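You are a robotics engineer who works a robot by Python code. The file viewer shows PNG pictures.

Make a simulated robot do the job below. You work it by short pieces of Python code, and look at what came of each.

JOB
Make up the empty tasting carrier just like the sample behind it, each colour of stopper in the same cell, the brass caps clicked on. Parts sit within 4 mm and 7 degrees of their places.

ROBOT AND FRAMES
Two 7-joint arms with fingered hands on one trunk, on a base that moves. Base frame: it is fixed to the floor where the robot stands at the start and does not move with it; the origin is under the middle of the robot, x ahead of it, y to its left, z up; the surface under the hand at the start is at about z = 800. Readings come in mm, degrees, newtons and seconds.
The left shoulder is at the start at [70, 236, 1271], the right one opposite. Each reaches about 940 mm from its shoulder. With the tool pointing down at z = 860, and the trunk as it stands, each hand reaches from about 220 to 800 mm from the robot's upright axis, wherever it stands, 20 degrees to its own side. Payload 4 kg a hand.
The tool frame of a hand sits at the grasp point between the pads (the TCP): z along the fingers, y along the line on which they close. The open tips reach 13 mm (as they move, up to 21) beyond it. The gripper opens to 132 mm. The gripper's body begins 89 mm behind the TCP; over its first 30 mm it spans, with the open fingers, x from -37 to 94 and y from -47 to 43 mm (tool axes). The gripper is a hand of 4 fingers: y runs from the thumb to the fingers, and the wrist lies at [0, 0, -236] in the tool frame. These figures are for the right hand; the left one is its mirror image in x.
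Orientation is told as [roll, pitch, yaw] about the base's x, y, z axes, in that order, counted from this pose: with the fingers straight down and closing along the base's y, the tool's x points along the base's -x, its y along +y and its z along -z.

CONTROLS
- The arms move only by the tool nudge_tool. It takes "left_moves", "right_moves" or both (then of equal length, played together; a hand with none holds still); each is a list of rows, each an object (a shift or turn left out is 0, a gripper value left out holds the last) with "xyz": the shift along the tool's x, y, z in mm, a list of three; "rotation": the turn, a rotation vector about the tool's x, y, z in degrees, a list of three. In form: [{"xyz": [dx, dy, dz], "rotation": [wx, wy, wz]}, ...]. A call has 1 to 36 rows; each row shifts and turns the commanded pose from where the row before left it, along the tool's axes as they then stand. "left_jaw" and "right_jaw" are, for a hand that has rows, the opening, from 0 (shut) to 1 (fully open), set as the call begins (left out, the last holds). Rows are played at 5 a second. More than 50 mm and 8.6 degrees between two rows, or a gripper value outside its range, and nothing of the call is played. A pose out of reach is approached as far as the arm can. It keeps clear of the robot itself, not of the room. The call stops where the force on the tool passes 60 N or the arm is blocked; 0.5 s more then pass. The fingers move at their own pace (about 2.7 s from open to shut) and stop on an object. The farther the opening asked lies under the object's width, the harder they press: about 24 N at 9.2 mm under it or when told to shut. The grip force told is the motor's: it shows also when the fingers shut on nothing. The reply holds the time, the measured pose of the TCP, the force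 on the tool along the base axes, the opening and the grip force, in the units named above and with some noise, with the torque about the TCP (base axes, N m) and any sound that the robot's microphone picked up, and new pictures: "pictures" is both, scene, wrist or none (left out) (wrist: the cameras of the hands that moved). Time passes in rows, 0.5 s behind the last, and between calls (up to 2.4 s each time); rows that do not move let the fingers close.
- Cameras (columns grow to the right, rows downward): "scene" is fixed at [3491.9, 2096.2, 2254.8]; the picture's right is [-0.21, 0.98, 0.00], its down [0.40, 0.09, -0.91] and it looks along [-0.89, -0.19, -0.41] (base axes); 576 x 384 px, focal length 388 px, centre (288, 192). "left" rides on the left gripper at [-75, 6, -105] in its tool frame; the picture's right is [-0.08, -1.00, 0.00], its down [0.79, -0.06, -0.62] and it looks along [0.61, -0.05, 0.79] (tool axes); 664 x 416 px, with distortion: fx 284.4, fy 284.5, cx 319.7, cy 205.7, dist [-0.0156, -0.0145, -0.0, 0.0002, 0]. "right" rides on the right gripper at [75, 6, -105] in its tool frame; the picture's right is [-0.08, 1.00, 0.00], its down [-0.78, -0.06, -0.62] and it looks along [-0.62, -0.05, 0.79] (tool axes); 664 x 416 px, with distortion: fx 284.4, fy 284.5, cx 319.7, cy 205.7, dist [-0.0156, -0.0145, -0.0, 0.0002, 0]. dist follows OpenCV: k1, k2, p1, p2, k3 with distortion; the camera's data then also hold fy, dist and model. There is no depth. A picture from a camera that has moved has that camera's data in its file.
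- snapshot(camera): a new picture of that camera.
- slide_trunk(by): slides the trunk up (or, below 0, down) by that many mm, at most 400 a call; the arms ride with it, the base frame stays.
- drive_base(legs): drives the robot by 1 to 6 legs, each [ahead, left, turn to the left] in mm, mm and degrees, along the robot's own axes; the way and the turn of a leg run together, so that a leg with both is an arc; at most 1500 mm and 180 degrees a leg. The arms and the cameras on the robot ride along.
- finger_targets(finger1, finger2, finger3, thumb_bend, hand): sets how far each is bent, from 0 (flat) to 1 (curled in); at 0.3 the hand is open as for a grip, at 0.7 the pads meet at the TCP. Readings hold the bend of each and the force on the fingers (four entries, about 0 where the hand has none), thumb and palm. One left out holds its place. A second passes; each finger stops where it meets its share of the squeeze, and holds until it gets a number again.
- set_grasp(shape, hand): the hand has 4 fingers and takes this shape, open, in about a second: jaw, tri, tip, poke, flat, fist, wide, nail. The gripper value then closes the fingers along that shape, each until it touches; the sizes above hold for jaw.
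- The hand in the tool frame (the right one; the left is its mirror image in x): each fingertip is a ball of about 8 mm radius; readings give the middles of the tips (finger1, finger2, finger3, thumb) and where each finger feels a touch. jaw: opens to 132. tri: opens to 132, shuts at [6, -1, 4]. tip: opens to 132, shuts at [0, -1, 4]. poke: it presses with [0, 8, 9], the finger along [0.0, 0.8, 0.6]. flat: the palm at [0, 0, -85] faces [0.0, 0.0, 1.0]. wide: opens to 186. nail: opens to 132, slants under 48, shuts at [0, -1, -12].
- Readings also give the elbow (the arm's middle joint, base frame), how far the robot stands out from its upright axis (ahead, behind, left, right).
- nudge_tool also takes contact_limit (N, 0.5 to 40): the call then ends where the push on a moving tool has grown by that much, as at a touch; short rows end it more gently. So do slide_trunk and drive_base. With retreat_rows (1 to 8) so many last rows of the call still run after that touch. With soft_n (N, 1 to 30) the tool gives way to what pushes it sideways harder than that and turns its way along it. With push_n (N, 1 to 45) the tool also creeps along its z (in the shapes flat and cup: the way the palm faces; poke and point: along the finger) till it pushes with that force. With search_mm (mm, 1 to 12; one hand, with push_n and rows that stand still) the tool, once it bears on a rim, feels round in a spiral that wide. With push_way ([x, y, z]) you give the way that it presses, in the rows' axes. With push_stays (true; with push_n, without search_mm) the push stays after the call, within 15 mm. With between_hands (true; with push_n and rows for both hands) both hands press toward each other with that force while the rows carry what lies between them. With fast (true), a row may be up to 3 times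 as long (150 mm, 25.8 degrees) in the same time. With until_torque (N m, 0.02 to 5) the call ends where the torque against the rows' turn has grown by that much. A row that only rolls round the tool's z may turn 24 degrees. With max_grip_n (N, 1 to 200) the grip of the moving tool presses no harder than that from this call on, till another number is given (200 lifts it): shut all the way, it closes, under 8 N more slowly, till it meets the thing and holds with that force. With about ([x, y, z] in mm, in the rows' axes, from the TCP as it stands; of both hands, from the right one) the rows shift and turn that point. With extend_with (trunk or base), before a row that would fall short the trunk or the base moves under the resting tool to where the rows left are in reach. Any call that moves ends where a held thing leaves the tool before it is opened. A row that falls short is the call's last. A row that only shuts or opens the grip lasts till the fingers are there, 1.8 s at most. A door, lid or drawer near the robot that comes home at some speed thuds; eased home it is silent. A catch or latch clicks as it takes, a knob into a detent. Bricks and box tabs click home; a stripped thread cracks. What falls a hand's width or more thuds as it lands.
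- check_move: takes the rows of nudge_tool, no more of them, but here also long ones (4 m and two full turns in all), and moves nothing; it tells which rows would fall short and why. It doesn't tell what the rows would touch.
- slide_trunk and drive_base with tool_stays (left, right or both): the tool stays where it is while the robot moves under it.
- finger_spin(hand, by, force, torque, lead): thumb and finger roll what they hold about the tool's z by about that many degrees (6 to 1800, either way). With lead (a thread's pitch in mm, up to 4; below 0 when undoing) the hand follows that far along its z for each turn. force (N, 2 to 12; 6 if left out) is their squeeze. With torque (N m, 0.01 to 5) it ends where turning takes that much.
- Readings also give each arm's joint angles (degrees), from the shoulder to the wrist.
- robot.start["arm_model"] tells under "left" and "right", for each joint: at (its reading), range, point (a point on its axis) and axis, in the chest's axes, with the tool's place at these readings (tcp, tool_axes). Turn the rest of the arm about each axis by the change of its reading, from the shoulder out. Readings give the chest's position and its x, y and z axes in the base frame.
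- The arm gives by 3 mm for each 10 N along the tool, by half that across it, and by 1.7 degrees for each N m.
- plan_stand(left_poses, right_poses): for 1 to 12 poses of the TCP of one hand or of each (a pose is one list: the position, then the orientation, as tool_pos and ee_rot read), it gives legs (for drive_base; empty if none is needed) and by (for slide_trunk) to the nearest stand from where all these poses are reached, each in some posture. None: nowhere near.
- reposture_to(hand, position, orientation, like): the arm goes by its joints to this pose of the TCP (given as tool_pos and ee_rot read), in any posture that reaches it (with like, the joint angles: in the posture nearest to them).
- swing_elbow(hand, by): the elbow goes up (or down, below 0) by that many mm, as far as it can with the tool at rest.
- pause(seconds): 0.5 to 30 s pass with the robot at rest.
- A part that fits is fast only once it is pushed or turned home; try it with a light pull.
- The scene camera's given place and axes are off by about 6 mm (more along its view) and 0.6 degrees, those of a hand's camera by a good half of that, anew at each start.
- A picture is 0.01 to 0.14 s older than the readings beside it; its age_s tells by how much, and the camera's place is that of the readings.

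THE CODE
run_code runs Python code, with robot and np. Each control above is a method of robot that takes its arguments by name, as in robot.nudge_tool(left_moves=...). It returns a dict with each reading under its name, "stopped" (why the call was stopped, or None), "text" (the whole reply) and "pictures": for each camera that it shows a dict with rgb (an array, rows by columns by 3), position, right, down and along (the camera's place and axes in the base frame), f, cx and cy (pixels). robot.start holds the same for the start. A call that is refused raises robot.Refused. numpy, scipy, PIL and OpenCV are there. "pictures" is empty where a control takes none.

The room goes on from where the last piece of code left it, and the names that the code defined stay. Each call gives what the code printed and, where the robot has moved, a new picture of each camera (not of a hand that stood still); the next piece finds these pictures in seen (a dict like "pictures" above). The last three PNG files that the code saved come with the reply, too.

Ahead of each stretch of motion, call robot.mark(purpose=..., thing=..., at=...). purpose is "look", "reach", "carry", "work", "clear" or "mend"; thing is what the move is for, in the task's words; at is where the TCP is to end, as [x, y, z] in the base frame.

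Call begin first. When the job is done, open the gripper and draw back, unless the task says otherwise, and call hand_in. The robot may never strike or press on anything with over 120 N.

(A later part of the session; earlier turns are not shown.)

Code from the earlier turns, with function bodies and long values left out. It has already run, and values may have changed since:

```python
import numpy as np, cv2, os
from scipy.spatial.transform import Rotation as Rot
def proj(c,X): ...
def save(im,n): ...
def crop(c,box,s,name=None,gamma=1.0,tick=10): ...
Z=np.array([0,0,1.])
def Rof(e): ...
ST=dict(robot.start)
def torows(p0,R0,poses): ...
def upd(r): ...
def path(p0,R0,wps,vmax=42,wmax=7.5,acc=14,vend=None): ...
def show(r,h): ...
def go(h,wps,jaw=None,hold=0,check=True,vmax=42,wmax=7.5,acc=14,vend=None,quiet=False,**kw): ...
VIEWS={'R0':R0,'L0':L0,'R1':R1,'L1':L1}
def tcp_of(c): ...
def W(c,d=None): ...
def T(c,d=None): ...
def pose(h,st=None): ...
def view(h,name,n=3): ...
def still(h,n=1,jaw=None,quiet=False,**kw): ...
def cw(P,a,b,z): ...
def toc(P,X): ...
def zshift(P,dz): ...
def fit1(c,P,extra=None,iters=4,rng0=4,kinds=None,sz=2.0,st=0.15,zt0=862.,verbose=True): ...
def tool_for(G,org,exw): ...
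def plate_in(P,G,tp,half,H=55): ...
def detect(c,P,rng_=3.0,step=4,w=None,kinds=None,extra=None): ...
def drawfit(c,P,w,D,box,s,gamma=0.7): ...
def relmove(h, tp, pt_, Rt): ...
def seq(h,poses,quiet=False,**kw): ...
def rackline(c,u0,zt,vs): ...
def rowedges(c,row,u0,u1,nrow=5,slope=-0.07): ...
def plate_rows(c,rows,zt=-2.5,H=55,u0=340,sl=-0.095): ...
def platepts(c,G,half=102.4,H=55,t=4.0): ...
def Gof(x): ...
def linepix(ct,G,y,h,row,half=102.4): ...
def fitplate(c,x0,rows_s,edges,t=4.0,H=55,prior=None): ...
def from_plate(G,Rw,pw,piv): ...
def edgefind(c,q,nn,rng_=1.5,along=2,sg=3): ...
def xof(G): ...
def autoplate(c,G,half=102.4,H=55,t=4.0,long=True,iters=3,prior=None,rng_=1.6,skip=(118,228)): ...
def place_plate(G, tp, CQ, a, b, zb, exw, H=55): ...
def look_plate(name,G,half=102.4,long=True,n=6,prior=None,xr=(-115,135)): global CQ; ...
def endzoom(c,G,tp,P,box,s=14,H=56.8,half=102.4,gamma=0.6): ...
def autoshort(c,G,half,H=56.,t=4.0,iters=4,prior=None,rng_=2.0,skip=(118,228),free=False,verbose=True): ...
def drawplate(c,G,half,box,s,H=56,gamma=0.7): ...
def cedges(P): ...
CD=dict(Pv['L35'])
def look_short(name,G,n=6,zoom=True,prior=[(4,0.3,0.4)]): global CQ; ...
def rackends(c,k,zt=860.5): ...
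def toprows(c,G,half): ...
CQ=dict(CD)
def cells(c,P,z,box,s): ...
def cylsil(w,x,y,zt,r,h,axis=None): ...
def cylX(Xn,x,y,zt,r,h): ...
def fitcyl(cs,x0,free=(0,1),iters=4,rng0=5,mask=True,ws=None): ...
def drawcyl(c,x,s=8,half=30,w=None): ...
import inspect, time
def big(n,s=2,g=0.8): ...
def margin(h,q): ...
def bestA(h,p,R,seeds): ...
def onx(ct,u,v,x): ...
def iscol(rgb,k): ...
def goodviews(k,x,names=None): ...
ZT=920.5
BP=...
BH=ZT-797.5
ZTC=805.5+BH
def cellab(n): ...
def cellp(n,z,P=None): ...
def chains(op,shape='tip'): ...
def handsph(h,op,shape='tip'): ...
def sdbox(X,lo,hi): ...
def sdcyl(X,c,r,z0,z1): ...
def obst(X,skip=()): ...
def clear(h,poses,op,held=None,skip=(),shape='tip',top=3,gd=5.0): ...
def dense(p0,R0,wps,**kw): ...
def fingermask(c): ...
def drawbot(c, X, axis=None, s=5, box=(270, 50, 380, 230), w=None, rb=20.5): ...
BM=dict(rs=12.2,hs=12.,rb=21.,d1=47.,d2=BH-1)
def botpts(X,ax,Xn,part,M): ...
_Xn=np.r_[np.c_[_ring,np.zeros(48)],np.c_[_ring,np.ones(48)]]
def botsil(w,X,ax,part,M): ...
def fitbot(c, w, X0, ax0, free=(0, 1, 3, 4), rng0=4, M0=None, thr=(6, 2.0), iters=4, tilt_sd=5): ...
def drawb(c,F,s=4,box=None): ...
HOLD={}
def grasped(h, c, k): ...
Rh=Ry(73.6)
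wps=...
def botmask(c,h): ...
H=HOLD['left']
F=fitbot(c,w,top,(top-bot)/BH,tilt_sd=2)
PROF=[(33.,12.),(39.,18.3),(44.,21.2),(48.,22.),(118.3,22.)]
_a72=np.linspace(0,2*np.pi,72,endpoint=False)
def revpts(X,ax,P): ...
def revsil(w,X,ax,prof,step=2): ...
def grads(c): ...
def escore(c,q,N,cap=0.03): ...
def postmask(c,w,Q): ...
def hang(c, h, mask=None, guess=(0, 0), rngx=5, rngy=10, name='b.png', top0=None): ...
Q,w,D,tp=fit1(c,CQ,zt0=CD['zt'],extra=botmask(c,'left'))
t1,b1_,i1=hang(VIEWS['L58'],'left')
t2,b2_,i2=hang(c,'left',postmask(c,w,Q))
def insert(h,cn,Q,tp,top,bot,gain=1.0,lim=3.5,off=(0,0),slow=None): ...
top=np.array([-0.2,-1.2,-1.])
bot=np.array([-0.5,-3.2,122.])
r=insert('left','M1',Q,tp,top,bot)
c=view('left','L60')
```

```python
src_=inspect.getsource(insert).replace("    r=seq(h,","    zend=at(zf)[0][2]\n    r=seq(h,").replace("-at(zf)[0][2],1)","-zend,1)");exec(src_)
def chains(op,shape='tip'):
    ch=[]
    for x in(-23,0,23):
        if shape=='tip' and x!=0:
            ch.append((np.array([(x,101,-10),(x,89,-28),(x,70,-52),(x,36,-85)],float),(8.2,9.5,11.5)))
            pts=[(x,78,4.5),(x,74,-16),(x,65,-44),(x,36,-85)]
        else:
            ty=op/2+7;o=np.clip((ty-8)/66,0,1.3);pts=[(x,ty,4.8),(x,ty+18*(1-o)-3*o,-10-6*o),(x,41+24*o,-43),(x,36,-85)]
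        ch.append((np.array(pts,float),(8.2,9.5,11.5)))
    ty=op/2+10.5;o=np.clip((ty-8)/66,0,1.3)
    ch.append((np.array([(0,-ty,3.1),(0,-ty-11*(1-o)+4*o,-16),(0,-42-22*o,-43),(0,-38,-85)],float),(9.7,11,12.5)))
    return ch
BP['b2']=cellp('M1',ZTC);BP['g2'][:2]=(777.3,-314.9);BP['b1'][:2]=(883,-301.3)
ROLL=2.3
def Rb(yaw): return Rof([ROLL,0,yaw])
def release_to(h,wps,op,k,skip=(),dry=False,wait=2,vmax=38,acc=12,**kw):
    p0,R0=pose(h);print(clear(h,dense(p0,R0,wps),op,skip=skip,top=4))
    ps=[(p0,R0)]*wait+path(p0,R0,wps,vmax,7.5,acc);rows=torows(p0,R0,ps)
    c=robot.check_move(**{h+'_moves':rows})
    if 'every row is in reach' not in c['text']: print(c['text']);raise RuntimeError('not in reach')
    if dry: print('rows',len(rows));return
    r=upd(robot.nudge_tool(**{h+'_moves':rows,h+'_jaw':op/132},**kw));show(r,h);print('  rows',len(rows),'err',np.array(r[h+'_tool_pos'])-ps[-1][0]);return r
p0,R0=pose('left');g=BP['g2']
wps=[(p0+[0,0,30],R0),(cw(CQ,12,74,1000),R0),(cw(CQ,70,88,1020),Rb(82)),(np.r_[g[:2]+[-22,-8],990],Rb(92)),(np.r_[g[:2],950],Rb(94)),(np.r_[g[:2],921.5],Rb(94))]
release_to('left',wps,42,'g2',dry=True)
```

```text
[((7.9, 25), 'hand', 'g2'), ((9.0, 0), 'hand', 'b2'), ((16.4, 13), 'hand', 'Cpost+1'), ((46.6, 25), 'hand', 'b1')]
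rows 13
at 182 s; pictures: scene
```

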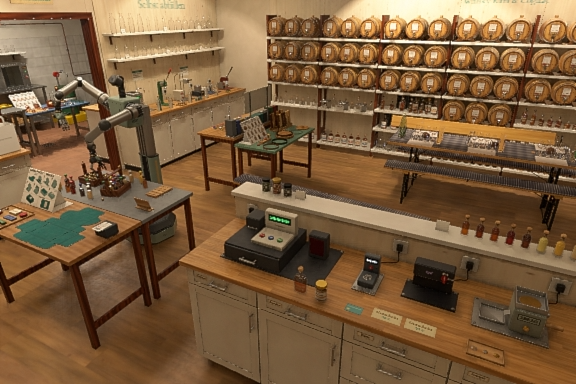

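```python
def letgo(h,op,thing):
    robot.mark(purpose='clear',thing=thing,at=[float(x) for x in pose(h)[0]])
    r=still(h,1,jaw=op/132,quiet=True);print('let go: width',r[h+'_grip_width'],'force',r[h+'_contact_force'],'fingers',r[h+'_finger forces'],'t',r['t'])
    return r
COL=dict(r='red',g='green',b='blue',y='yellow',w='white',k='black')
def nm(k): return 'bottle with %s stopper'%COL[k[0]]
NV=[61]
def nview(h):
    n=h[0].upper()+str(NV[0]);NV[0]+=1;c=view(h,n);c['name']=n;return c
def seek(h,k):
    c=nview(h);p,R=tcp_of(c);w=W(c)
    f=fitcyl([c],[*BP[k][:2],ZT,12.1,11.3],rng0=9)
    F=fitbot(c,w,f[0][:3],Z,free=(0,1))
    print(c['name'],'bottle',F['top'].round(1),F['n'],F['med'],'tcp',p.round(1),'in tool',(R.T@(F['top']-p)).round(1))
    save(np.hstack([big(c,1.83)[:760],drawb(c,F,4)]),'a.png');return c,F
letgo('left',42,nm('b2'))
robot.mark(purpose='reach',thing=nm('g2'),at=[*g[:2],920.])
r=release_to('left',wps,42,'g2',wait=0)
c,F=seek('left','g2')
```

```text
let go: width 41.4 force [-0.1, -0.1, -0.2] fingers [0.0, 0.0, 0.0, 0.0, 0.1, 0.0] t 183.8
[((7.9, 25), 'hand', 'g2'), ((9.4, 0), 'hand', 'b2'), ((16.5, 13), 'hand', 'Cpost+1'), ((46.6, 25), 'hand', 'b1')]
t=186.4; stopped=None; tool_pos=[776.9, -313.5, 921.5]; ee_rot=[2.3, -0.1, 93.8]; contact_force=[-0.1, -0.4, -0.8]; torque=[-0.05, -0.01, -0.03]; grip_width=41.4; grasp_force=0.1; finger forces=[0.0, 0.0, 0.1, 0.0, 0.0, 0.1]; fingertips=[[-23.2, 102.3, -11.5], [-0.4, 28.7, 4.7], [23.3, 99.5, -10.4], [0.1, -31.6, 3.8]]; joint angles=[81.9, 14.4, -121.6, 59.3, -57.0, 11.4, -9.5] uv [833.22 -87.21]
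  >> ["left joints allow a turn about the tool's z of: [180.0, -210.0]"]
  rows 11 err [-0.4  1.4  0. ]
L61 bottle [ 778.8 -315.9  920.5] [60, 58] 0.32 tcp [ 777.2 -316.3  920.2] in tool [-0.3 -1.6 -0.4]
at 186 s; pictures: scene, left, a.png
```

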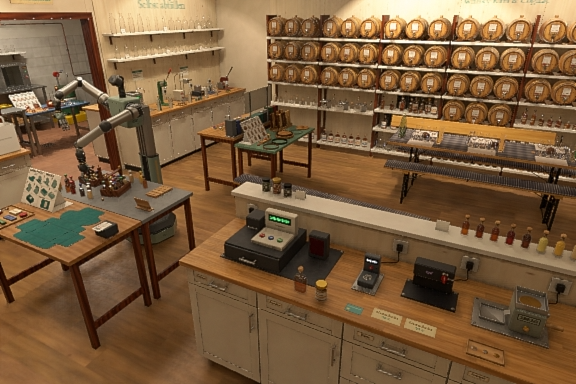

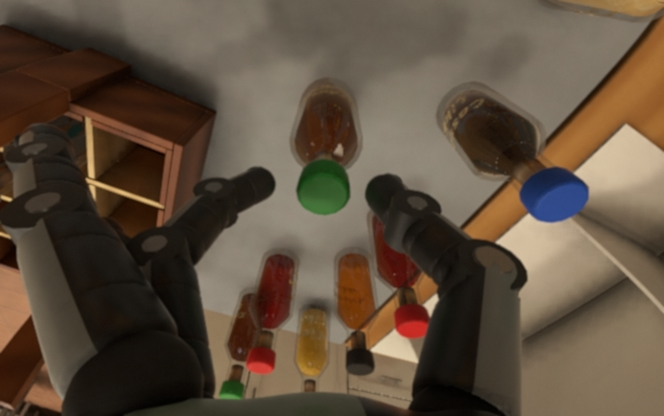

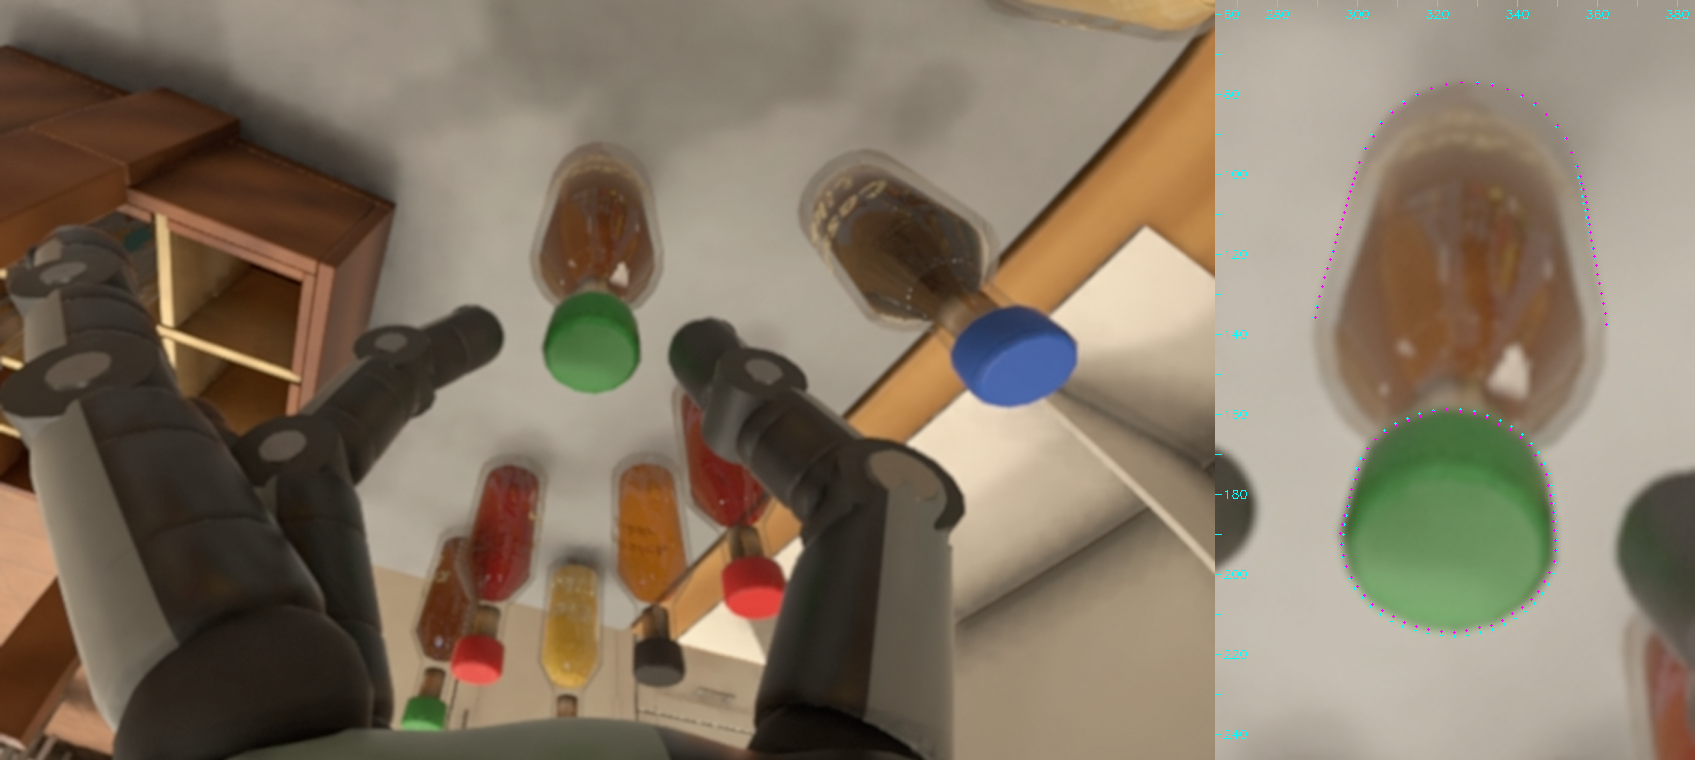

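```python
LPROF=[(41.,15.5),(47.,18.7),(114.5,18.7)]
src_=inspect.getsource(hang).replace("P,N=revsil(ct,top,top-b0,PROF);","P,N=[np.r_[a,b] for a,b in zip(revsil(ct,top,top-b0,PROF),revsil(ct,top,top-b0,LPROF))];");exec(src_)
def pinch(h,k,c,F,zg=919.8):
    p,R=tcp_of(c);zavg=(p[2]+ST[h+'_tool_pos'][2])/2
    t=R.T@(F['top']-p)
    dz=zg-zavg; want=np.array([0,-1.0]);d=np.r_[t[:2]-want,-dz]
    if np.linalg.norm(d[:2])<1.0 and abs(dz)<1.2: d=np.zeros(3)
    rows=[{'xyz':[float(x) for x in d]}]+[{'xyz':[0,0,0]}]*4
    r=upd(robot.nudge_tool(**{h+'_moves':rows,h+'_jaw':0.0},max_grip_n=10))
    print('pinch shift',d.round(1),'width',r[h+'_grip_width'],'grip',r[h+'_grasp_force'],r[h+'_finger forces'],'touch',r.get(h+'_touch'),'force',r[h+'_contact_force'])
    top=t-d;HOLD[h]=dict(k=k,top=top,bot=top-BH*(R.T@Z));return r
def over(h,cn,yaw,zb=876.):
    R=Rb(yaw);return cellp(cn,zb)-R@HOLD[h]['bot'],R
def look_hover(h,cn,guess=None):
    c=nview(h);Q,w,D,tp=fit1(c,CQ,zt0=CD['zt'],extra=botmask(c,h)|othermask(c,h))
    H=HOLD[h];g=(H['bot']-H['top'])[:2] if guess is None else guess
    top,bot,im=hang(c,h,postmask(c,w,Q),guess=g,rngx=6,rngy=8)
    save(np.hstack([big(c,1.78)[:740],im]),'a.png');return c,Q,tp,top,bot
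def othermask(c,h):
    w=W(c);m=np.zeros(c['rgb'].shape[:2],np.uint8)
    for k,b in BP.items():
        if k==HOLD.get(h,{}).get('k'): continue
        for prof in([(0,14),(35,14)],[(33,13),(46,23.5),(b[2]-863 if b[2]>925 else BH,23.5)]):
            q=proj(w,revpts(b,Z,np.array([(r*np.cos(a),r*np.sin(a),d) for d,r in prof for a in _a72[::4]])))
            if q.min()>-2000 and q.max()<3000: cv2.fillConvexPoly(m,cv2.convexHull(q.astype(np.int32)),1)
    return m
def carry(h,k,cn,wps,dry=False,vmax=34,acc=10):
    p0,R0=pose(h);cl=clear(h,dense(p0,R0,wps),22,held=k,skip=('table',),top=5);print(cl)
    if dry: return
    assert cl[0][0][0]>4
    robot.mark(purpose='carry',thing=nm(k),at=[float(x) for x in cellp(cn,927.5)])
    r=go(h,wps,vmax=vmax,acc=acc,hold=1,quiet=True);print('over',cn,r[h+'_tool_pos'],r[h+'_ee_rot'],'force',r[h+'_contact_force'],'width',r[h+'_grip_width'],r[h+'_finger forces'],r['stopped'],'t',r['t']);return r
p_,R_=tcp_of(c);HOLD['left']=dict(k='g2',top=R_.T@(F['top']-p_),bot=R_.T@(F['bot']-p_));print(HOLD['left'])
_=hang(c,'left',guess=(HOLD['left']['bot']-HOLD['left']['top'])[:2]);save(_[2],'b.png')
for k in('b1','r2','r1','k1'): print(k,fitcyl([c],[*BP[k],12.1,11.3],mask=False))
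r=pinch('left','g2',c,F)
p0,R0=pose('left');pe,Re=over('left','F4',104)
wps=[(p0+[0,0,22],R0),(cw(CQ,148,125,985),Rb(95)),(cw(CQ,105,50,1012),Rb(98)),(cw(CQ,20,-25,1016),Rb(102)),(pe+[10,8,10],Re),(pe,Re)]
carry('left','g2','F4',wps,dry=True)
```

```text
{'k': 'g2', 'top': array([-0.34, -1.56, -0.36]), 'bot': array([ -0.09,  -6.29, 122.54])}
hang: top [ 0.2 -1.7 -0.4] bot [  0.2  -6.  122.6] scores 0.89 0.82 n 195
b1 (array([ 884.56, -302.17,  920.5 ,   12.1 ,   11.3 ]), [69], 0.3)
r2 (array([ 856.69, -416.61,  920.5 ,   12.1 ,   11.3 ]), [51], 0.45)
r1 (array([ 751.37, -502.86,  920.5 ,   12.1 ,   11.3 ]), [58], 0.31)
k1 (array([ 834.89, -486.36,  920.5 ,   12.1 ,   11.3 ]), [60], 0.35)
pinch shift [0. 0. 0.] width 18.0 grip 9.8 [0.0, 8.4, 0.0, 0.0, 8.9, 0.0] touch [None, [0.7, 9.6, 3.5], None, [-0.6, -11.1, 2.8]] force [0.9, 0.5, -0.3]
[((12.4, 31), 'load', 'Cbox'), ((23.7, 31), 'load', 'Cpost-1'), ((33.0, 7), 'hand', 'Cpost+1'), ((39.0, 22), 'hand', 'Cpost-1'), ((47.2, 18), 'load', 'b2')]
at 189 s; pictures: scene, left, b.png
```

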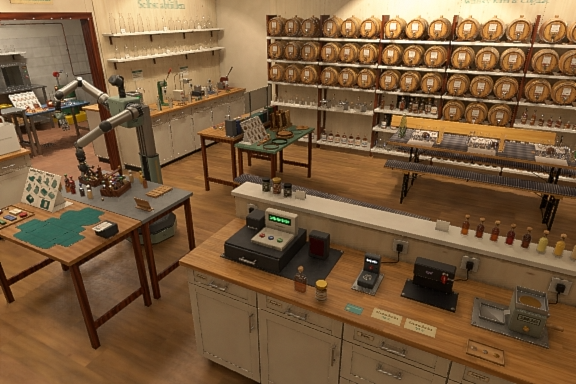

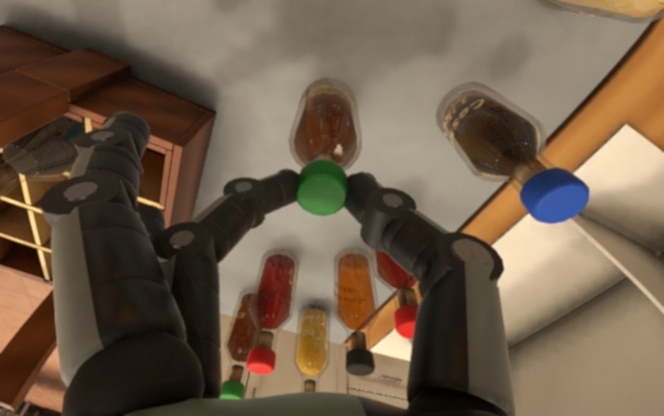

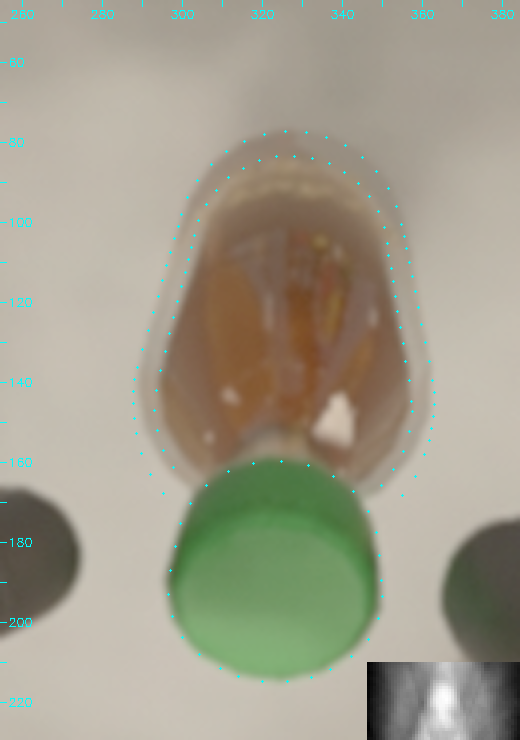

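```python
c0=VIEWS['L61'];ct=T(c0);top0=np.array([-0.34,-1.56,-0.36]);ax0=top0-np.array([-0.09,-6.29,122.54])
best=[]
for rl in np.arange(17,20,.3):
    for d2 in np.arange(98,118,1.5):
        P,N=revsil(ct,top0,ax0,[(47,rl),(d2,rl)]);ok=~((P[:,2]<48)&(N[:,1]>0.2));best.append((escore(c0,proj(ct,revpts(top0,ax0,P[ok]))[None],N[ok],0.1).mean(),rl,d2))
print(sorted(best)[-3:]);_,rl,d2=sorted(best)[-1];LPROF=[(41.,15.5),(47.,rl),(d2,rl)]
r=carry('left','g2','F4',wps)
c,Q,tp,top,bot=look_hover('left','F4')
print(toc(Q,tp[0]+tp[1]@top),toc(Q,tp[0]+tp[1]@bot),cellab('F4'))
```

```text
[(np.float64(0.8333280343515077), np.float64(17.900000000000002), np.float64(105.5)), (np.float64(0.8368333310542326), np.float64(17.6), np.float64(98.0)), (np.float64(0.8403722667147518), np.float64(17.900000000000002), np.float64(107.0))]
[((12.4, 31), 'load', 'Cbox'), ((23.7, 31), 'load', 'Cpost-1'), ((33.0, 7), 'hand', 'Cpost+1'), ((39.0, 22), 'hand', 'Cpost-1'), ((47.2, 18), 'load', 'b2')]
over F4 [507.7, -474.8, 999.3] [2.9, -0.2, 103.9] force [0.0, -0.4, -3.6] width 17.8 [0.1, 8.3, 0.0, 0.0, 8.3, 0.0] None t 192.5
carrier [ 578.6  -413.09  -16.56] zt 862.84 tilt [-0.02 -0.02] n 316 rms 0.61
hang: top [ 0.2 -1.1 -0.4] bot [  2.8  -6.2 122.5] scores 0.74 0.71 n 174
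[-50.41 -79.14 997.93] [-50.32 -81.38 874.95] (-50.6, -75.9)
at 192 s; pictures: scene, left, a.png
```

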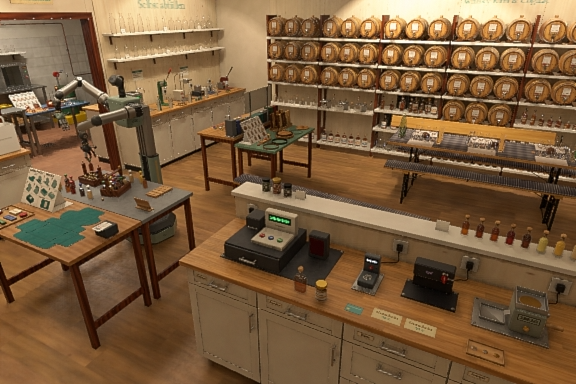

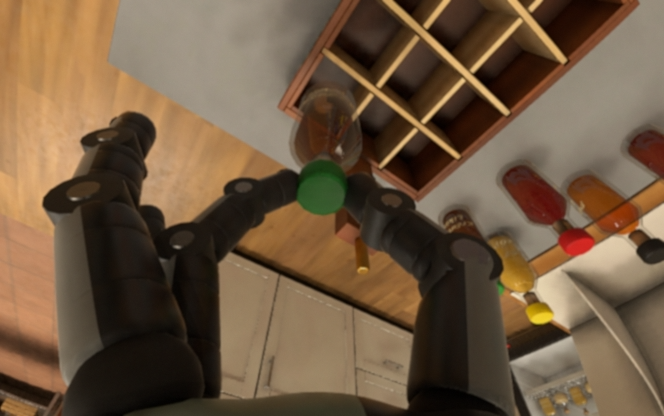

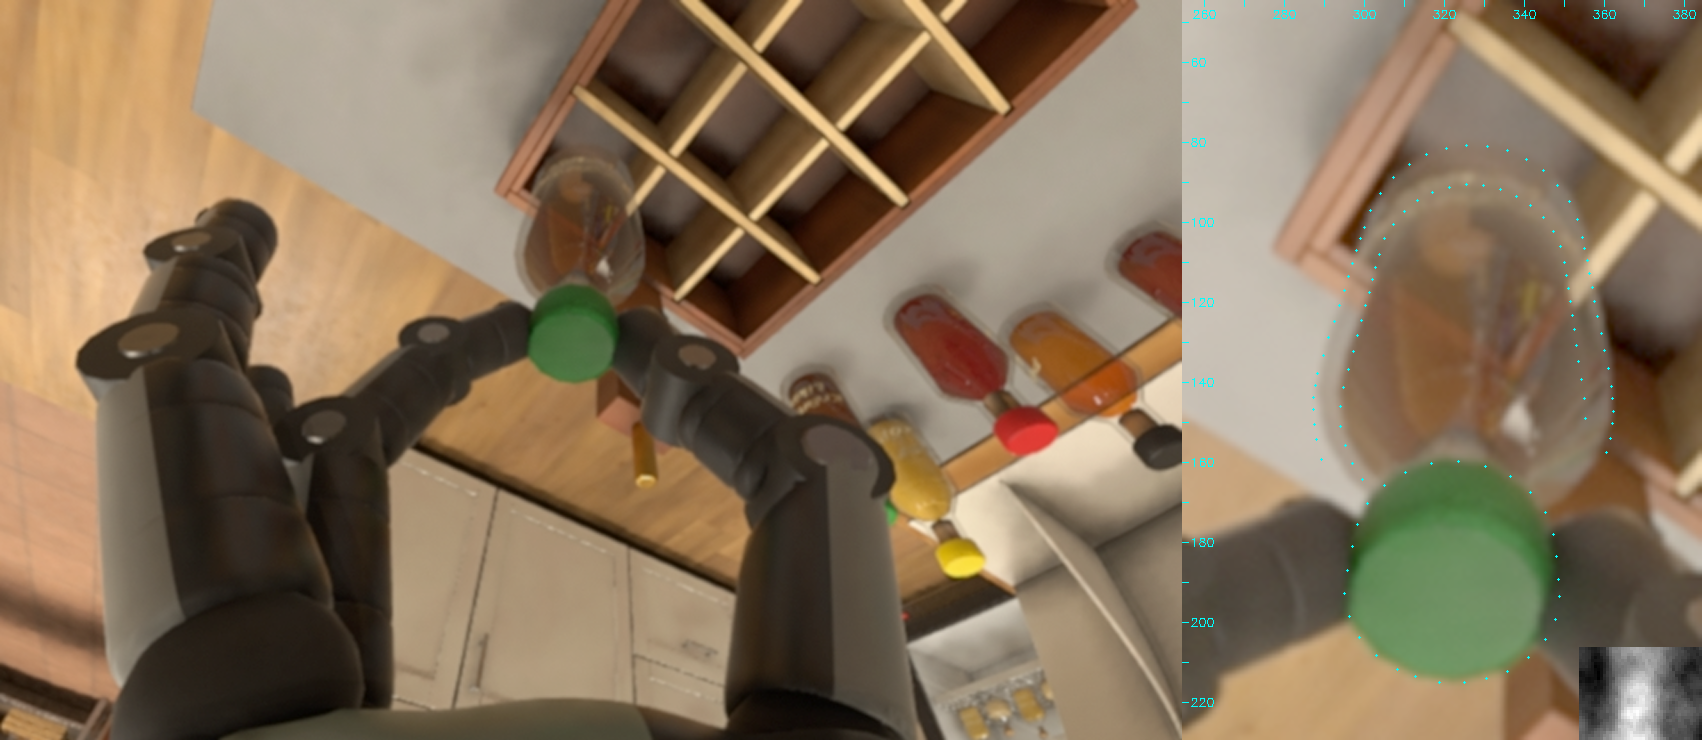

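```python
src_=inspect.getsource(hang) if False else src_
src_=src_.replace(".mean(1);b=b0+G[int(sc.argmax())]",".mean(1);pen=np.array([0.015*(g[0]/1.2)**2+0.015*(g[1]/4)**2 for g in G]);b=b0+G[int((sc-pen).argmax())]")
assert 'pen=' in src_; exec(src_); HANG_SRC=src_
H=HOLD['left'];top,bot,im=hang(c,'left',guess=(H['bot']-H['top'])[:2],rngx=6,rngy=8)
r=insert('left','F4',Q,tp,top,bot)
c=nview('left');save(big(c),'a.png')
```

```text
hang: top [ 0.2 -1.1 -0.4] bot [  1.2  -5.4 122.6] scores 0.74 0.67 n 186
top [-50.4 -79.1 997.9] bot [-51.8 -80.4 874.9] cell [-50.6 -75.9] turn [ 0.4 -0.8  0. ]
t=196.9; stopped=stopped in row 18 (left hand): the force on the tool changed by as much as was asked; the commanded pose now lies on the row's line, as far along as the tool got; tool_pos=[508.5, -470.4, 929.6]; ee_rot=[1.7, -0.3, 104.4]; contact_force=[0.4, 0.1, -2.0]; torque=[0.01, 0.02, -0.02]; grip_width=17.9; grasp_force=10.1; finger forces=[0.1, 8.6, 0.0, 0.0, 8.6, 0.0]; fingertips=[[-23.3, 76.9, 3.9], [0.0, 15.4, 4.9], [23.5, 84.7, 1.6], [0.4, -17.5, 2.8]]; joint angles=[78.5, -9.1, -115.2, 73.5, -63.7, -3.2, 35.4] uv [ 618.46 -312.02]
  >> ["left joints allow a turn about the tool's z of: [230.0, -150.0]", "stopped in row 18 (left hand): the force on the tool changed by as much as was asked; the commanded pose now lies on the row's line, as far along as the tool got"]
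rows 18 foot above floor 1.5 [None, [0.6, 9.2, 4.2], None, [-0.6, -11.2, 3.1]]
at 197 s; pictures: scene, left, a.png
```

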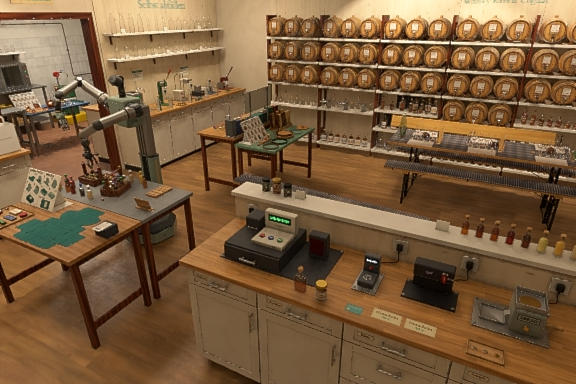

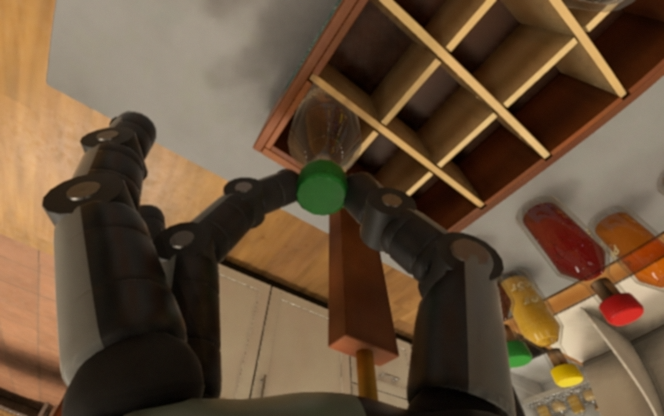

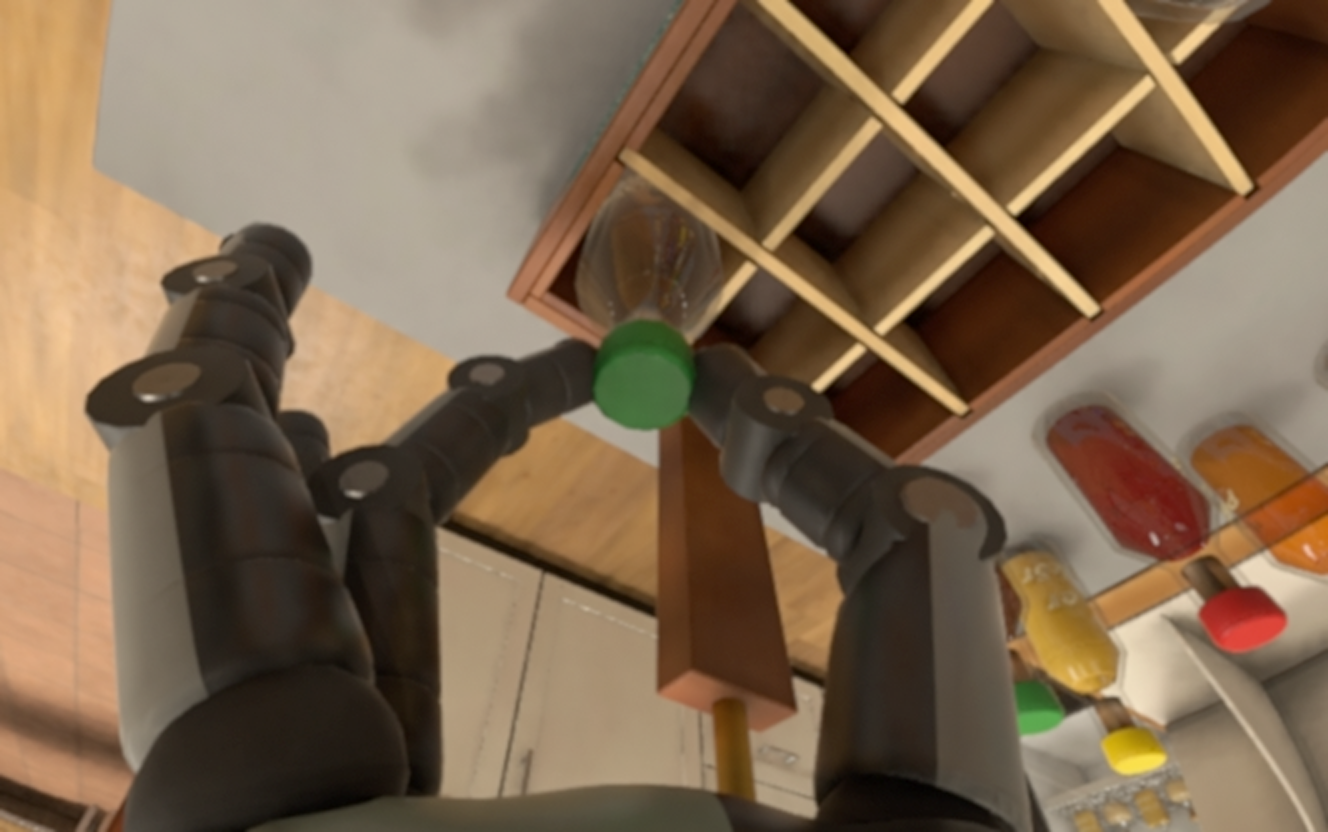

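```python
BP['g2']=cellp('F4',ZTC)
p0,R0=pose('left');g=BP['w2']
wps=[(p0+[0,0,25],R0),(cw(CQ,-72,-50,975),Rb(100)),(cw(CQ,-115,100,985),Rb(92)),(np.r_[g[:2]+[-4,-28],968],Rb(89)),(np.r_[g[:2],945],Rb(89)),(np.r_[g[:2],920.5],Rb(89))]
release_to('left',wps,42,'w2',dry=True)
letgo('left',42,nm('g2'))
robot.mark(purpose='reach',thing=nm('w2'),at=[*g[:2],920.])
r=release_to('left',wps,42,'w2',wait=0)
c,F=seek('left','w2')
```

```text
[((7.9, 40), 'hand', 'w2'), ((8.5, 0), 'hand', 'g2'), ((23.7, 39), 'hand', 'Sbar'), ((31.5, 40), 'hand', 'Spost+1')]
rows 18
let go: width 42.5 force [-0.7, 0.6, 0.6] fingers [0.1, 0.1, 0.1, 0.0, 0.0, 0.1] t 198.6
[((7.9, 40), 'hand', 'w2'), ((9.0, 0), 'hand', 'g2'), ((23.7, 39), 'hand', 'Sbar'), ((31.5, 40), 'hand', 'Spost+1')]
t=202.7; stopped=None; tool_pos=[518.7, -58.1, 918.9]; ee_rot=[2.5, 0.0, 88.7]; contact_force=[0.3, 0.1, -0.3]; torque=[0.01, 0.03, 0.0]; grip_width=42.5; grasp_force=0.0; finger forces=[0.0, 0.0, 0.0, 0.0, 0.0, 0.0]; fingertips=[[-23.9, 102.9, -12.3], [0.4, 28.5, 5.0], [23.0, 101.7, -12.2], [0.1, -30.6, 2.8]]; joint angles=[74.4, 60.2, -125.3, 128.9, -52.6, -32.6, -5.3] uv [514.62  87.12]
  >> ["left joints allow a turn about the tool's z of: [170.0, -180.0]"]
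  rows 15 err [ 1.7 -1.1 -1.6]
L64 bottle [518.1 -56.2 920.5] [43, 56] 0.45 tcp [519.3 -57.8 917.1] in tool [-1.6  1.4 -3.3]
at 203 s; pictures: scene, left, a.png
```

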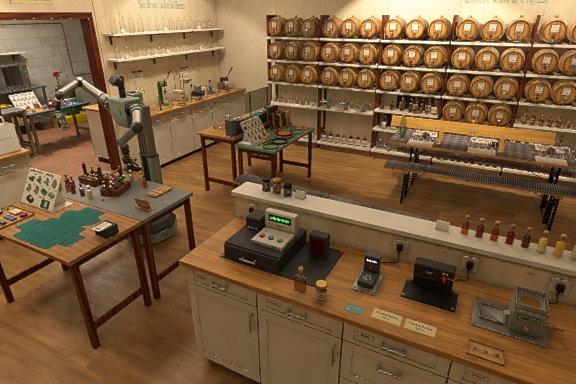

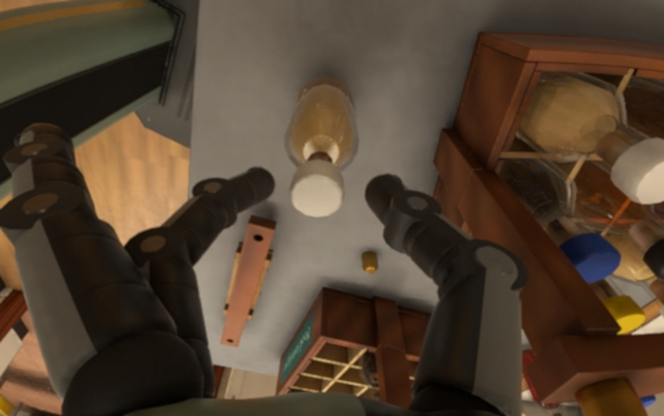

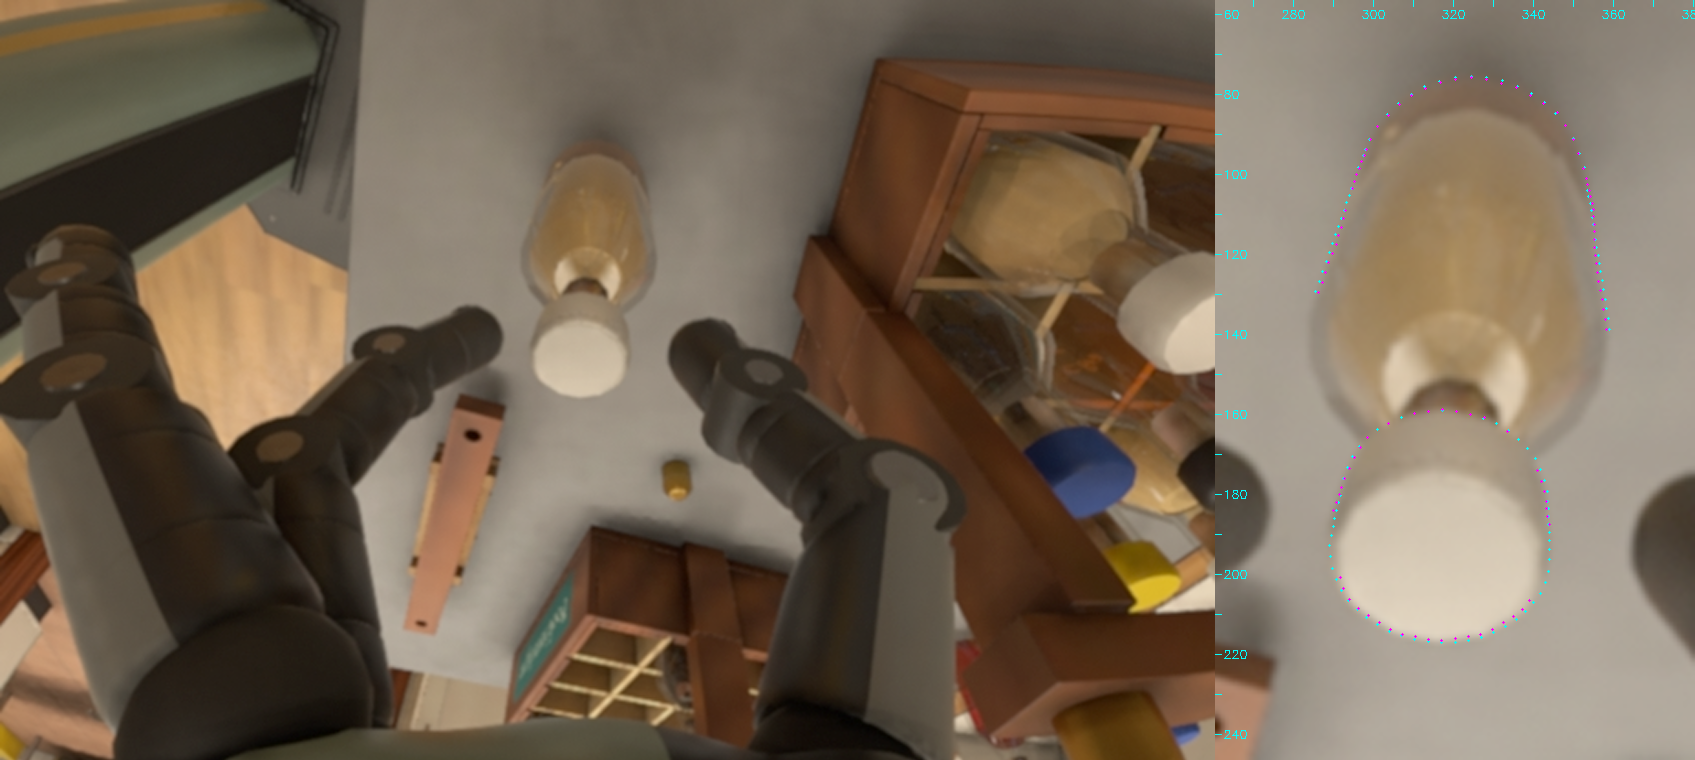

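```python
def seek(h,k,c=None):
    c=c or nview(h);p,R=tcp_of(c);w=W(c);zt=ZT+(p[2]-ST[h+'_tool_pos'][2])/2
    f=fitcyl([c],[*BP[k][:2],zt,12.1,11.3],rng0=9)
    F=fitbot(c,w,f[0][:3],Z,free=(0,1))
    print(c['name'],'bottle',F['top'].round(1),F['n'],F['med'],'tcp',p.round(1),'in tool',(R.T@(F['top']-p)).round(1))
    save(np.hstack([big(c,1.83)[:760],drawb(c,F,4)]),'a.png');return c,F
c,F=seek('left','w2',c)
r=pinch('left','w2',c,F)
assert 15<r['left_grip_width']<21 and r['left_grasp_force']>6
p0,R0=pose('left');pe,Re=over('left','F3',78)
wps=[(p0+[0,0,18],R0),(cw(CQ,-150,270,968),Rb(88)),(cw(CQ,-112,130,1004),Rb(84)),(cw(CQ,-68,15,1012),Rb(80)),(pe,Re)]
r=carry('left','w2','F3',wps)
c,Q,tp,top,bot=look_hover('left','F3')
print(toc(Q,tp[0]+tp[1]@top),toc(Q,tp[0]+tp[1]@bot),cellab('F3'),HOLD['left'])
```

```text
L64 bottle [518.1 -56.6 919.6] [44, 54] 0.27 tcp [519.3 -57.8 917.1] in tool [-1.2  1.4 -2.4]
pinch shift [-1.2  2.4 -1.8] width 19.9 grip 9.7 [0.0, 1.0, 0.0, 0.0, 0.8, 0.0] touch [None, [-1.4, 8.5, 5.4], None, [1.2, -12.0, 4.4]] force [0.0, 0.3, 0.1]
[((6.6, 33), 'load', 'g2'), ((12.1, 33), 'load', 'Cbox'), ((28.1, 1), 'hand', 'Sbar'), ((36.3, 3), 'hand', 'Spost+1'), ((46.8, 27), 'load', 'b2')]
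over F3 [522.3, -420.8, 998.4] [2.2, 0.2, 78.5] force [0.5, -0.2, -3.1] width 17.3 [0.0, 8.7, 0.0, 0.0, 8.8, 0.0] None t 208.2
carrier [ 578.48 -413.56  -16.39] zt 863.42 tilt [-0.02  0.04] n 305 rms 0.54
hang: top [-0.1 -0.9 -0.6] bot [ -1.3  -5.1 122.3] scores 0.55 0.73 n 186
[-49.76 -23.74 997.98] [-50.55 -23.16 874.98] (-50.6, -25.3) {'k': 'w2', 'top': array([ 0.  , -1.  , -0.64]), 'bot': array([  0.02,  -6.39, 122.24])}
at 208 s; pictures: scene, left, a.png
```

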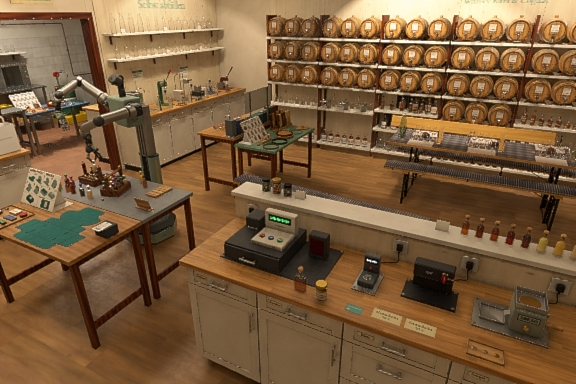

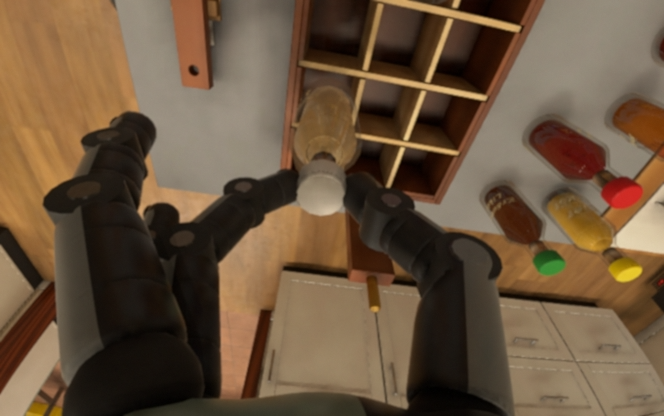

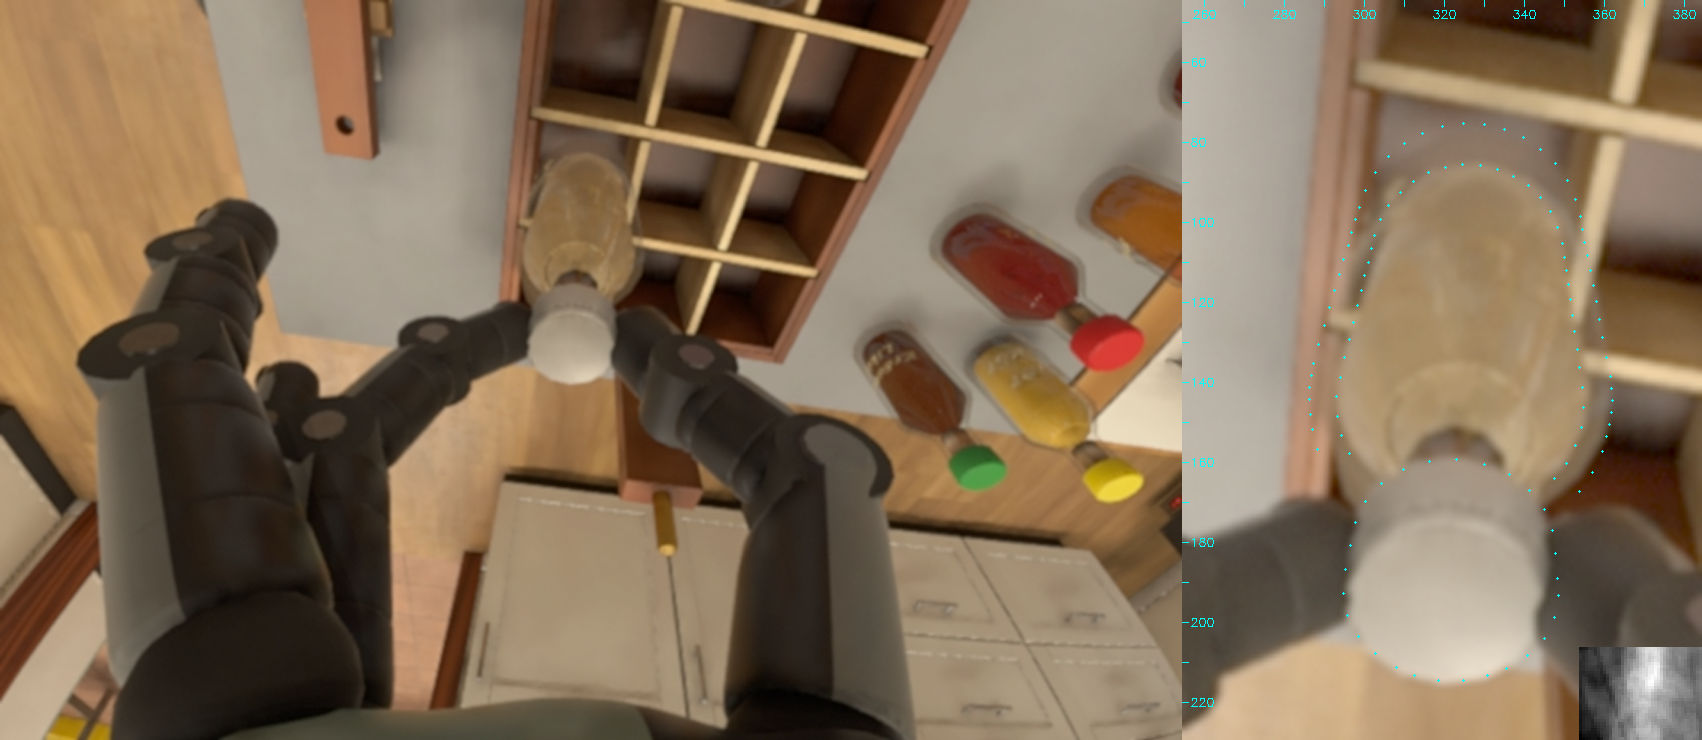

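```python
def pinch(h,k,c,F,zg=919.8):
    p,R=tcp_of(c);zavg=(p[2]+ST[h+'_tool_pos'][2])/2
    t=R.T@(F['top']-p)
    dz=zg-zavg; want=np.array([0,-1.0]);d=np.r_[t[:2]-want,-dz]
    if np.linalg.norm(d[:2])<1.0 and abs(dz)<1.2: d=np.zeros(3)
    rows=[{'xyz':[float(x) for x in d]}]+[{'xyz':[0,0,0]}]*(6 if d.any() else 2)
    r=upd(robot.nudge_tool(**{h+'_moves':rows,h+'_jaw':0.0},max_grip_n=10))
    print('pinch shift',d.round(1),'width',r[h+'_grip_width'],'grip',r[h+'_grasp_force'],r[h+'_finger forces'],'touch',r.get(h+'_touch'),'force',r[h+'_contact_force'])
    top=t-d;HOLD[h]=dict(k=k,top=top,bot=top-BH*(R.T@Z))
    assert 15<r[h+'_grip_width']<21.5 and r[h+'_grasp_force']>6
    return r
def blend(h,bot):
    b=bot.copy();b[0]=(b[0]+HOLD[h]['bot'][0])/2;return b
r=insert('left','F3',Q,tp,top,blend('left',bot))
```

```text
top [-49.8 -23.7 998. ] bot [-50.5 -23.8 875. ] cell [-50.6 -25.3] turn [-0.1 -0.3  0. ]
t=212.5; stopped=stopped in row 18 (left hand): the force on the tool changed by as much as was asked; the commanded pose now lies on the row's line, as far along as the tool got; tool_pos=[521.3, -421.9, 929.0]; ee_rot=[1.7, -0.1, 78.0]; contact_force=[0.1, -0.7, -0.7]; torque=[-0.01, -0.02, -0.01]; grip_width=17.8; grasp_force=9.7; finger forces=[0.0, 8.8, 0.0, 0.0, 9.1, 0.0]; fingertips=[[-22.9, 77.1, 3.9], [-0.5, 15.4, 4.5], [22.3, 77.6, 4.1], [0.0, -17.9, 3.1]]; joint angles=[78.8, -1.5, -115.7, 82.8, -63.0, -6.5, 9.9] uv [ 617.4  -261.87]
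  >> ["left joints allow a turn about the tool's z of: [200.0, -170.0]", "stopped in row 18 (left hand): the force on the tool changed by as much as was asked; the commanded pose now lies on the row's line, as far along as the tool got"]
rows 18 foot above floor 0.6 [None, [-0.2, 10.1, 4.8], None, [1.0, -10.6, 3.4]]
at 213 s; pictures: scene, left
```

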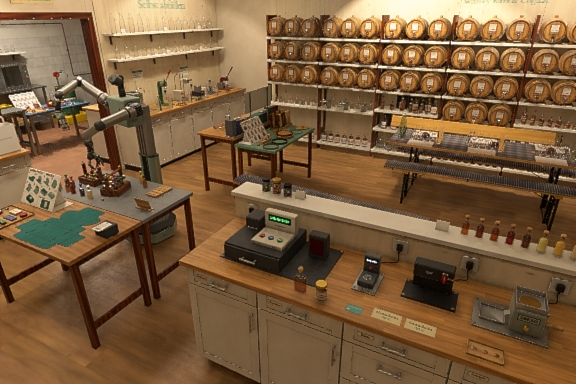

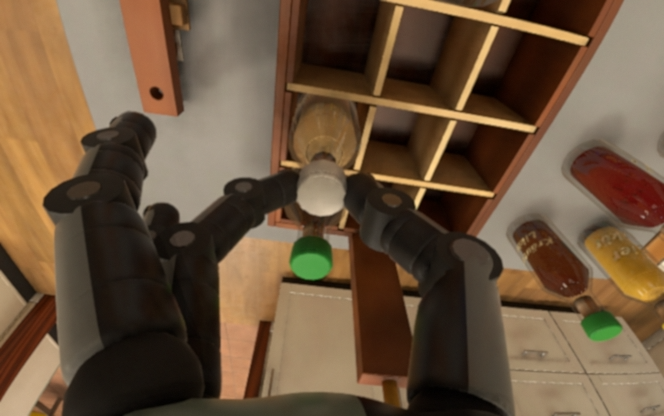

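```python
BP['w2']=cellp('F3',ZTC)
p0,R0=pose('left');g=BP['y2']
wps=[(p0+[0,0,22],R0),(cw(CQ,-72,10,970),Rb(80)),(cw(CQ,-118,140,975),Rb(84)),(np.r_[510,-70,966],Rb(86)),(np.r_[g[:2]+[0,-25],958],Rb(86)),(np.r_[g[:2],942],Rb(86)),(np.r_[g[:2],921.5],Rb(86))]
release_to('left',wps,42,'y2',dry=True)
letgo('left',42,nm('w2'))
robot.mark(purpose='reach',thing=nm('y2'),at=[*g[:2],920.])
r=release_to('left',wps,42,'y2',wait=0)
c,F=seek('left','y2')
```

```text
[((7.9, 43), 'hand', 'y2'), ((10.2, 0), 'hand', 'w2'), ((35.2, 31), 'hand', 'Sbar'), ((36.8, 30), 'hand', 'Spost+1')]
rows 19
let go: width 41.1 force [-0.2, -0.8, 0.2] fingers [0.0, 0.1, 0.0, 0.0, 0.0, 0.0] t 214.2
[((7.9, 43), 'hand', 'y2'), ((10.4, 0), 'hand', 'w2'), ((35.2, 31), 'hand', 'Sbar'), ((36.8, 30), 'hand', 'Spost+1')]
t=218.8; stopped=None; tool_pos=[511.8, 46.4, 920.2]; ee_rot=[2.3, -0.1, 86.3]; contact_force=[0.4, -0.3, 0.3]; torque=[-0.03, 0.0, -0.01]; grip_width=41.1; grasp_force=0.2; finger forces=[0.1, 0.0, 0.1, 0.0, 0.1, 0.0]; fingertips=[[-23.6, 103.3, -11.7], [-0.1, 29.3, 5.1], [22.8, 99.5, -10.4], [-0.8, -30.8, 3.7]]; joint angles=[70.7, 83.2, -126.3, 130.7, -44.7, -32.7, -33.0] uv [479.18 185.67]
  >> ["left joints allow a turn about the tool's z of: [140.0, -200.0]"]
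  rows 17 err [-2.4 -1.  -1.3]
L66 bottle [515.6  48.2 919.9] [57, 57] 0.44 tcp [512.5  46.5 919. ] in tool [-2. -3. -1.]
at 219 s; pictures: scene, left, a.png
```

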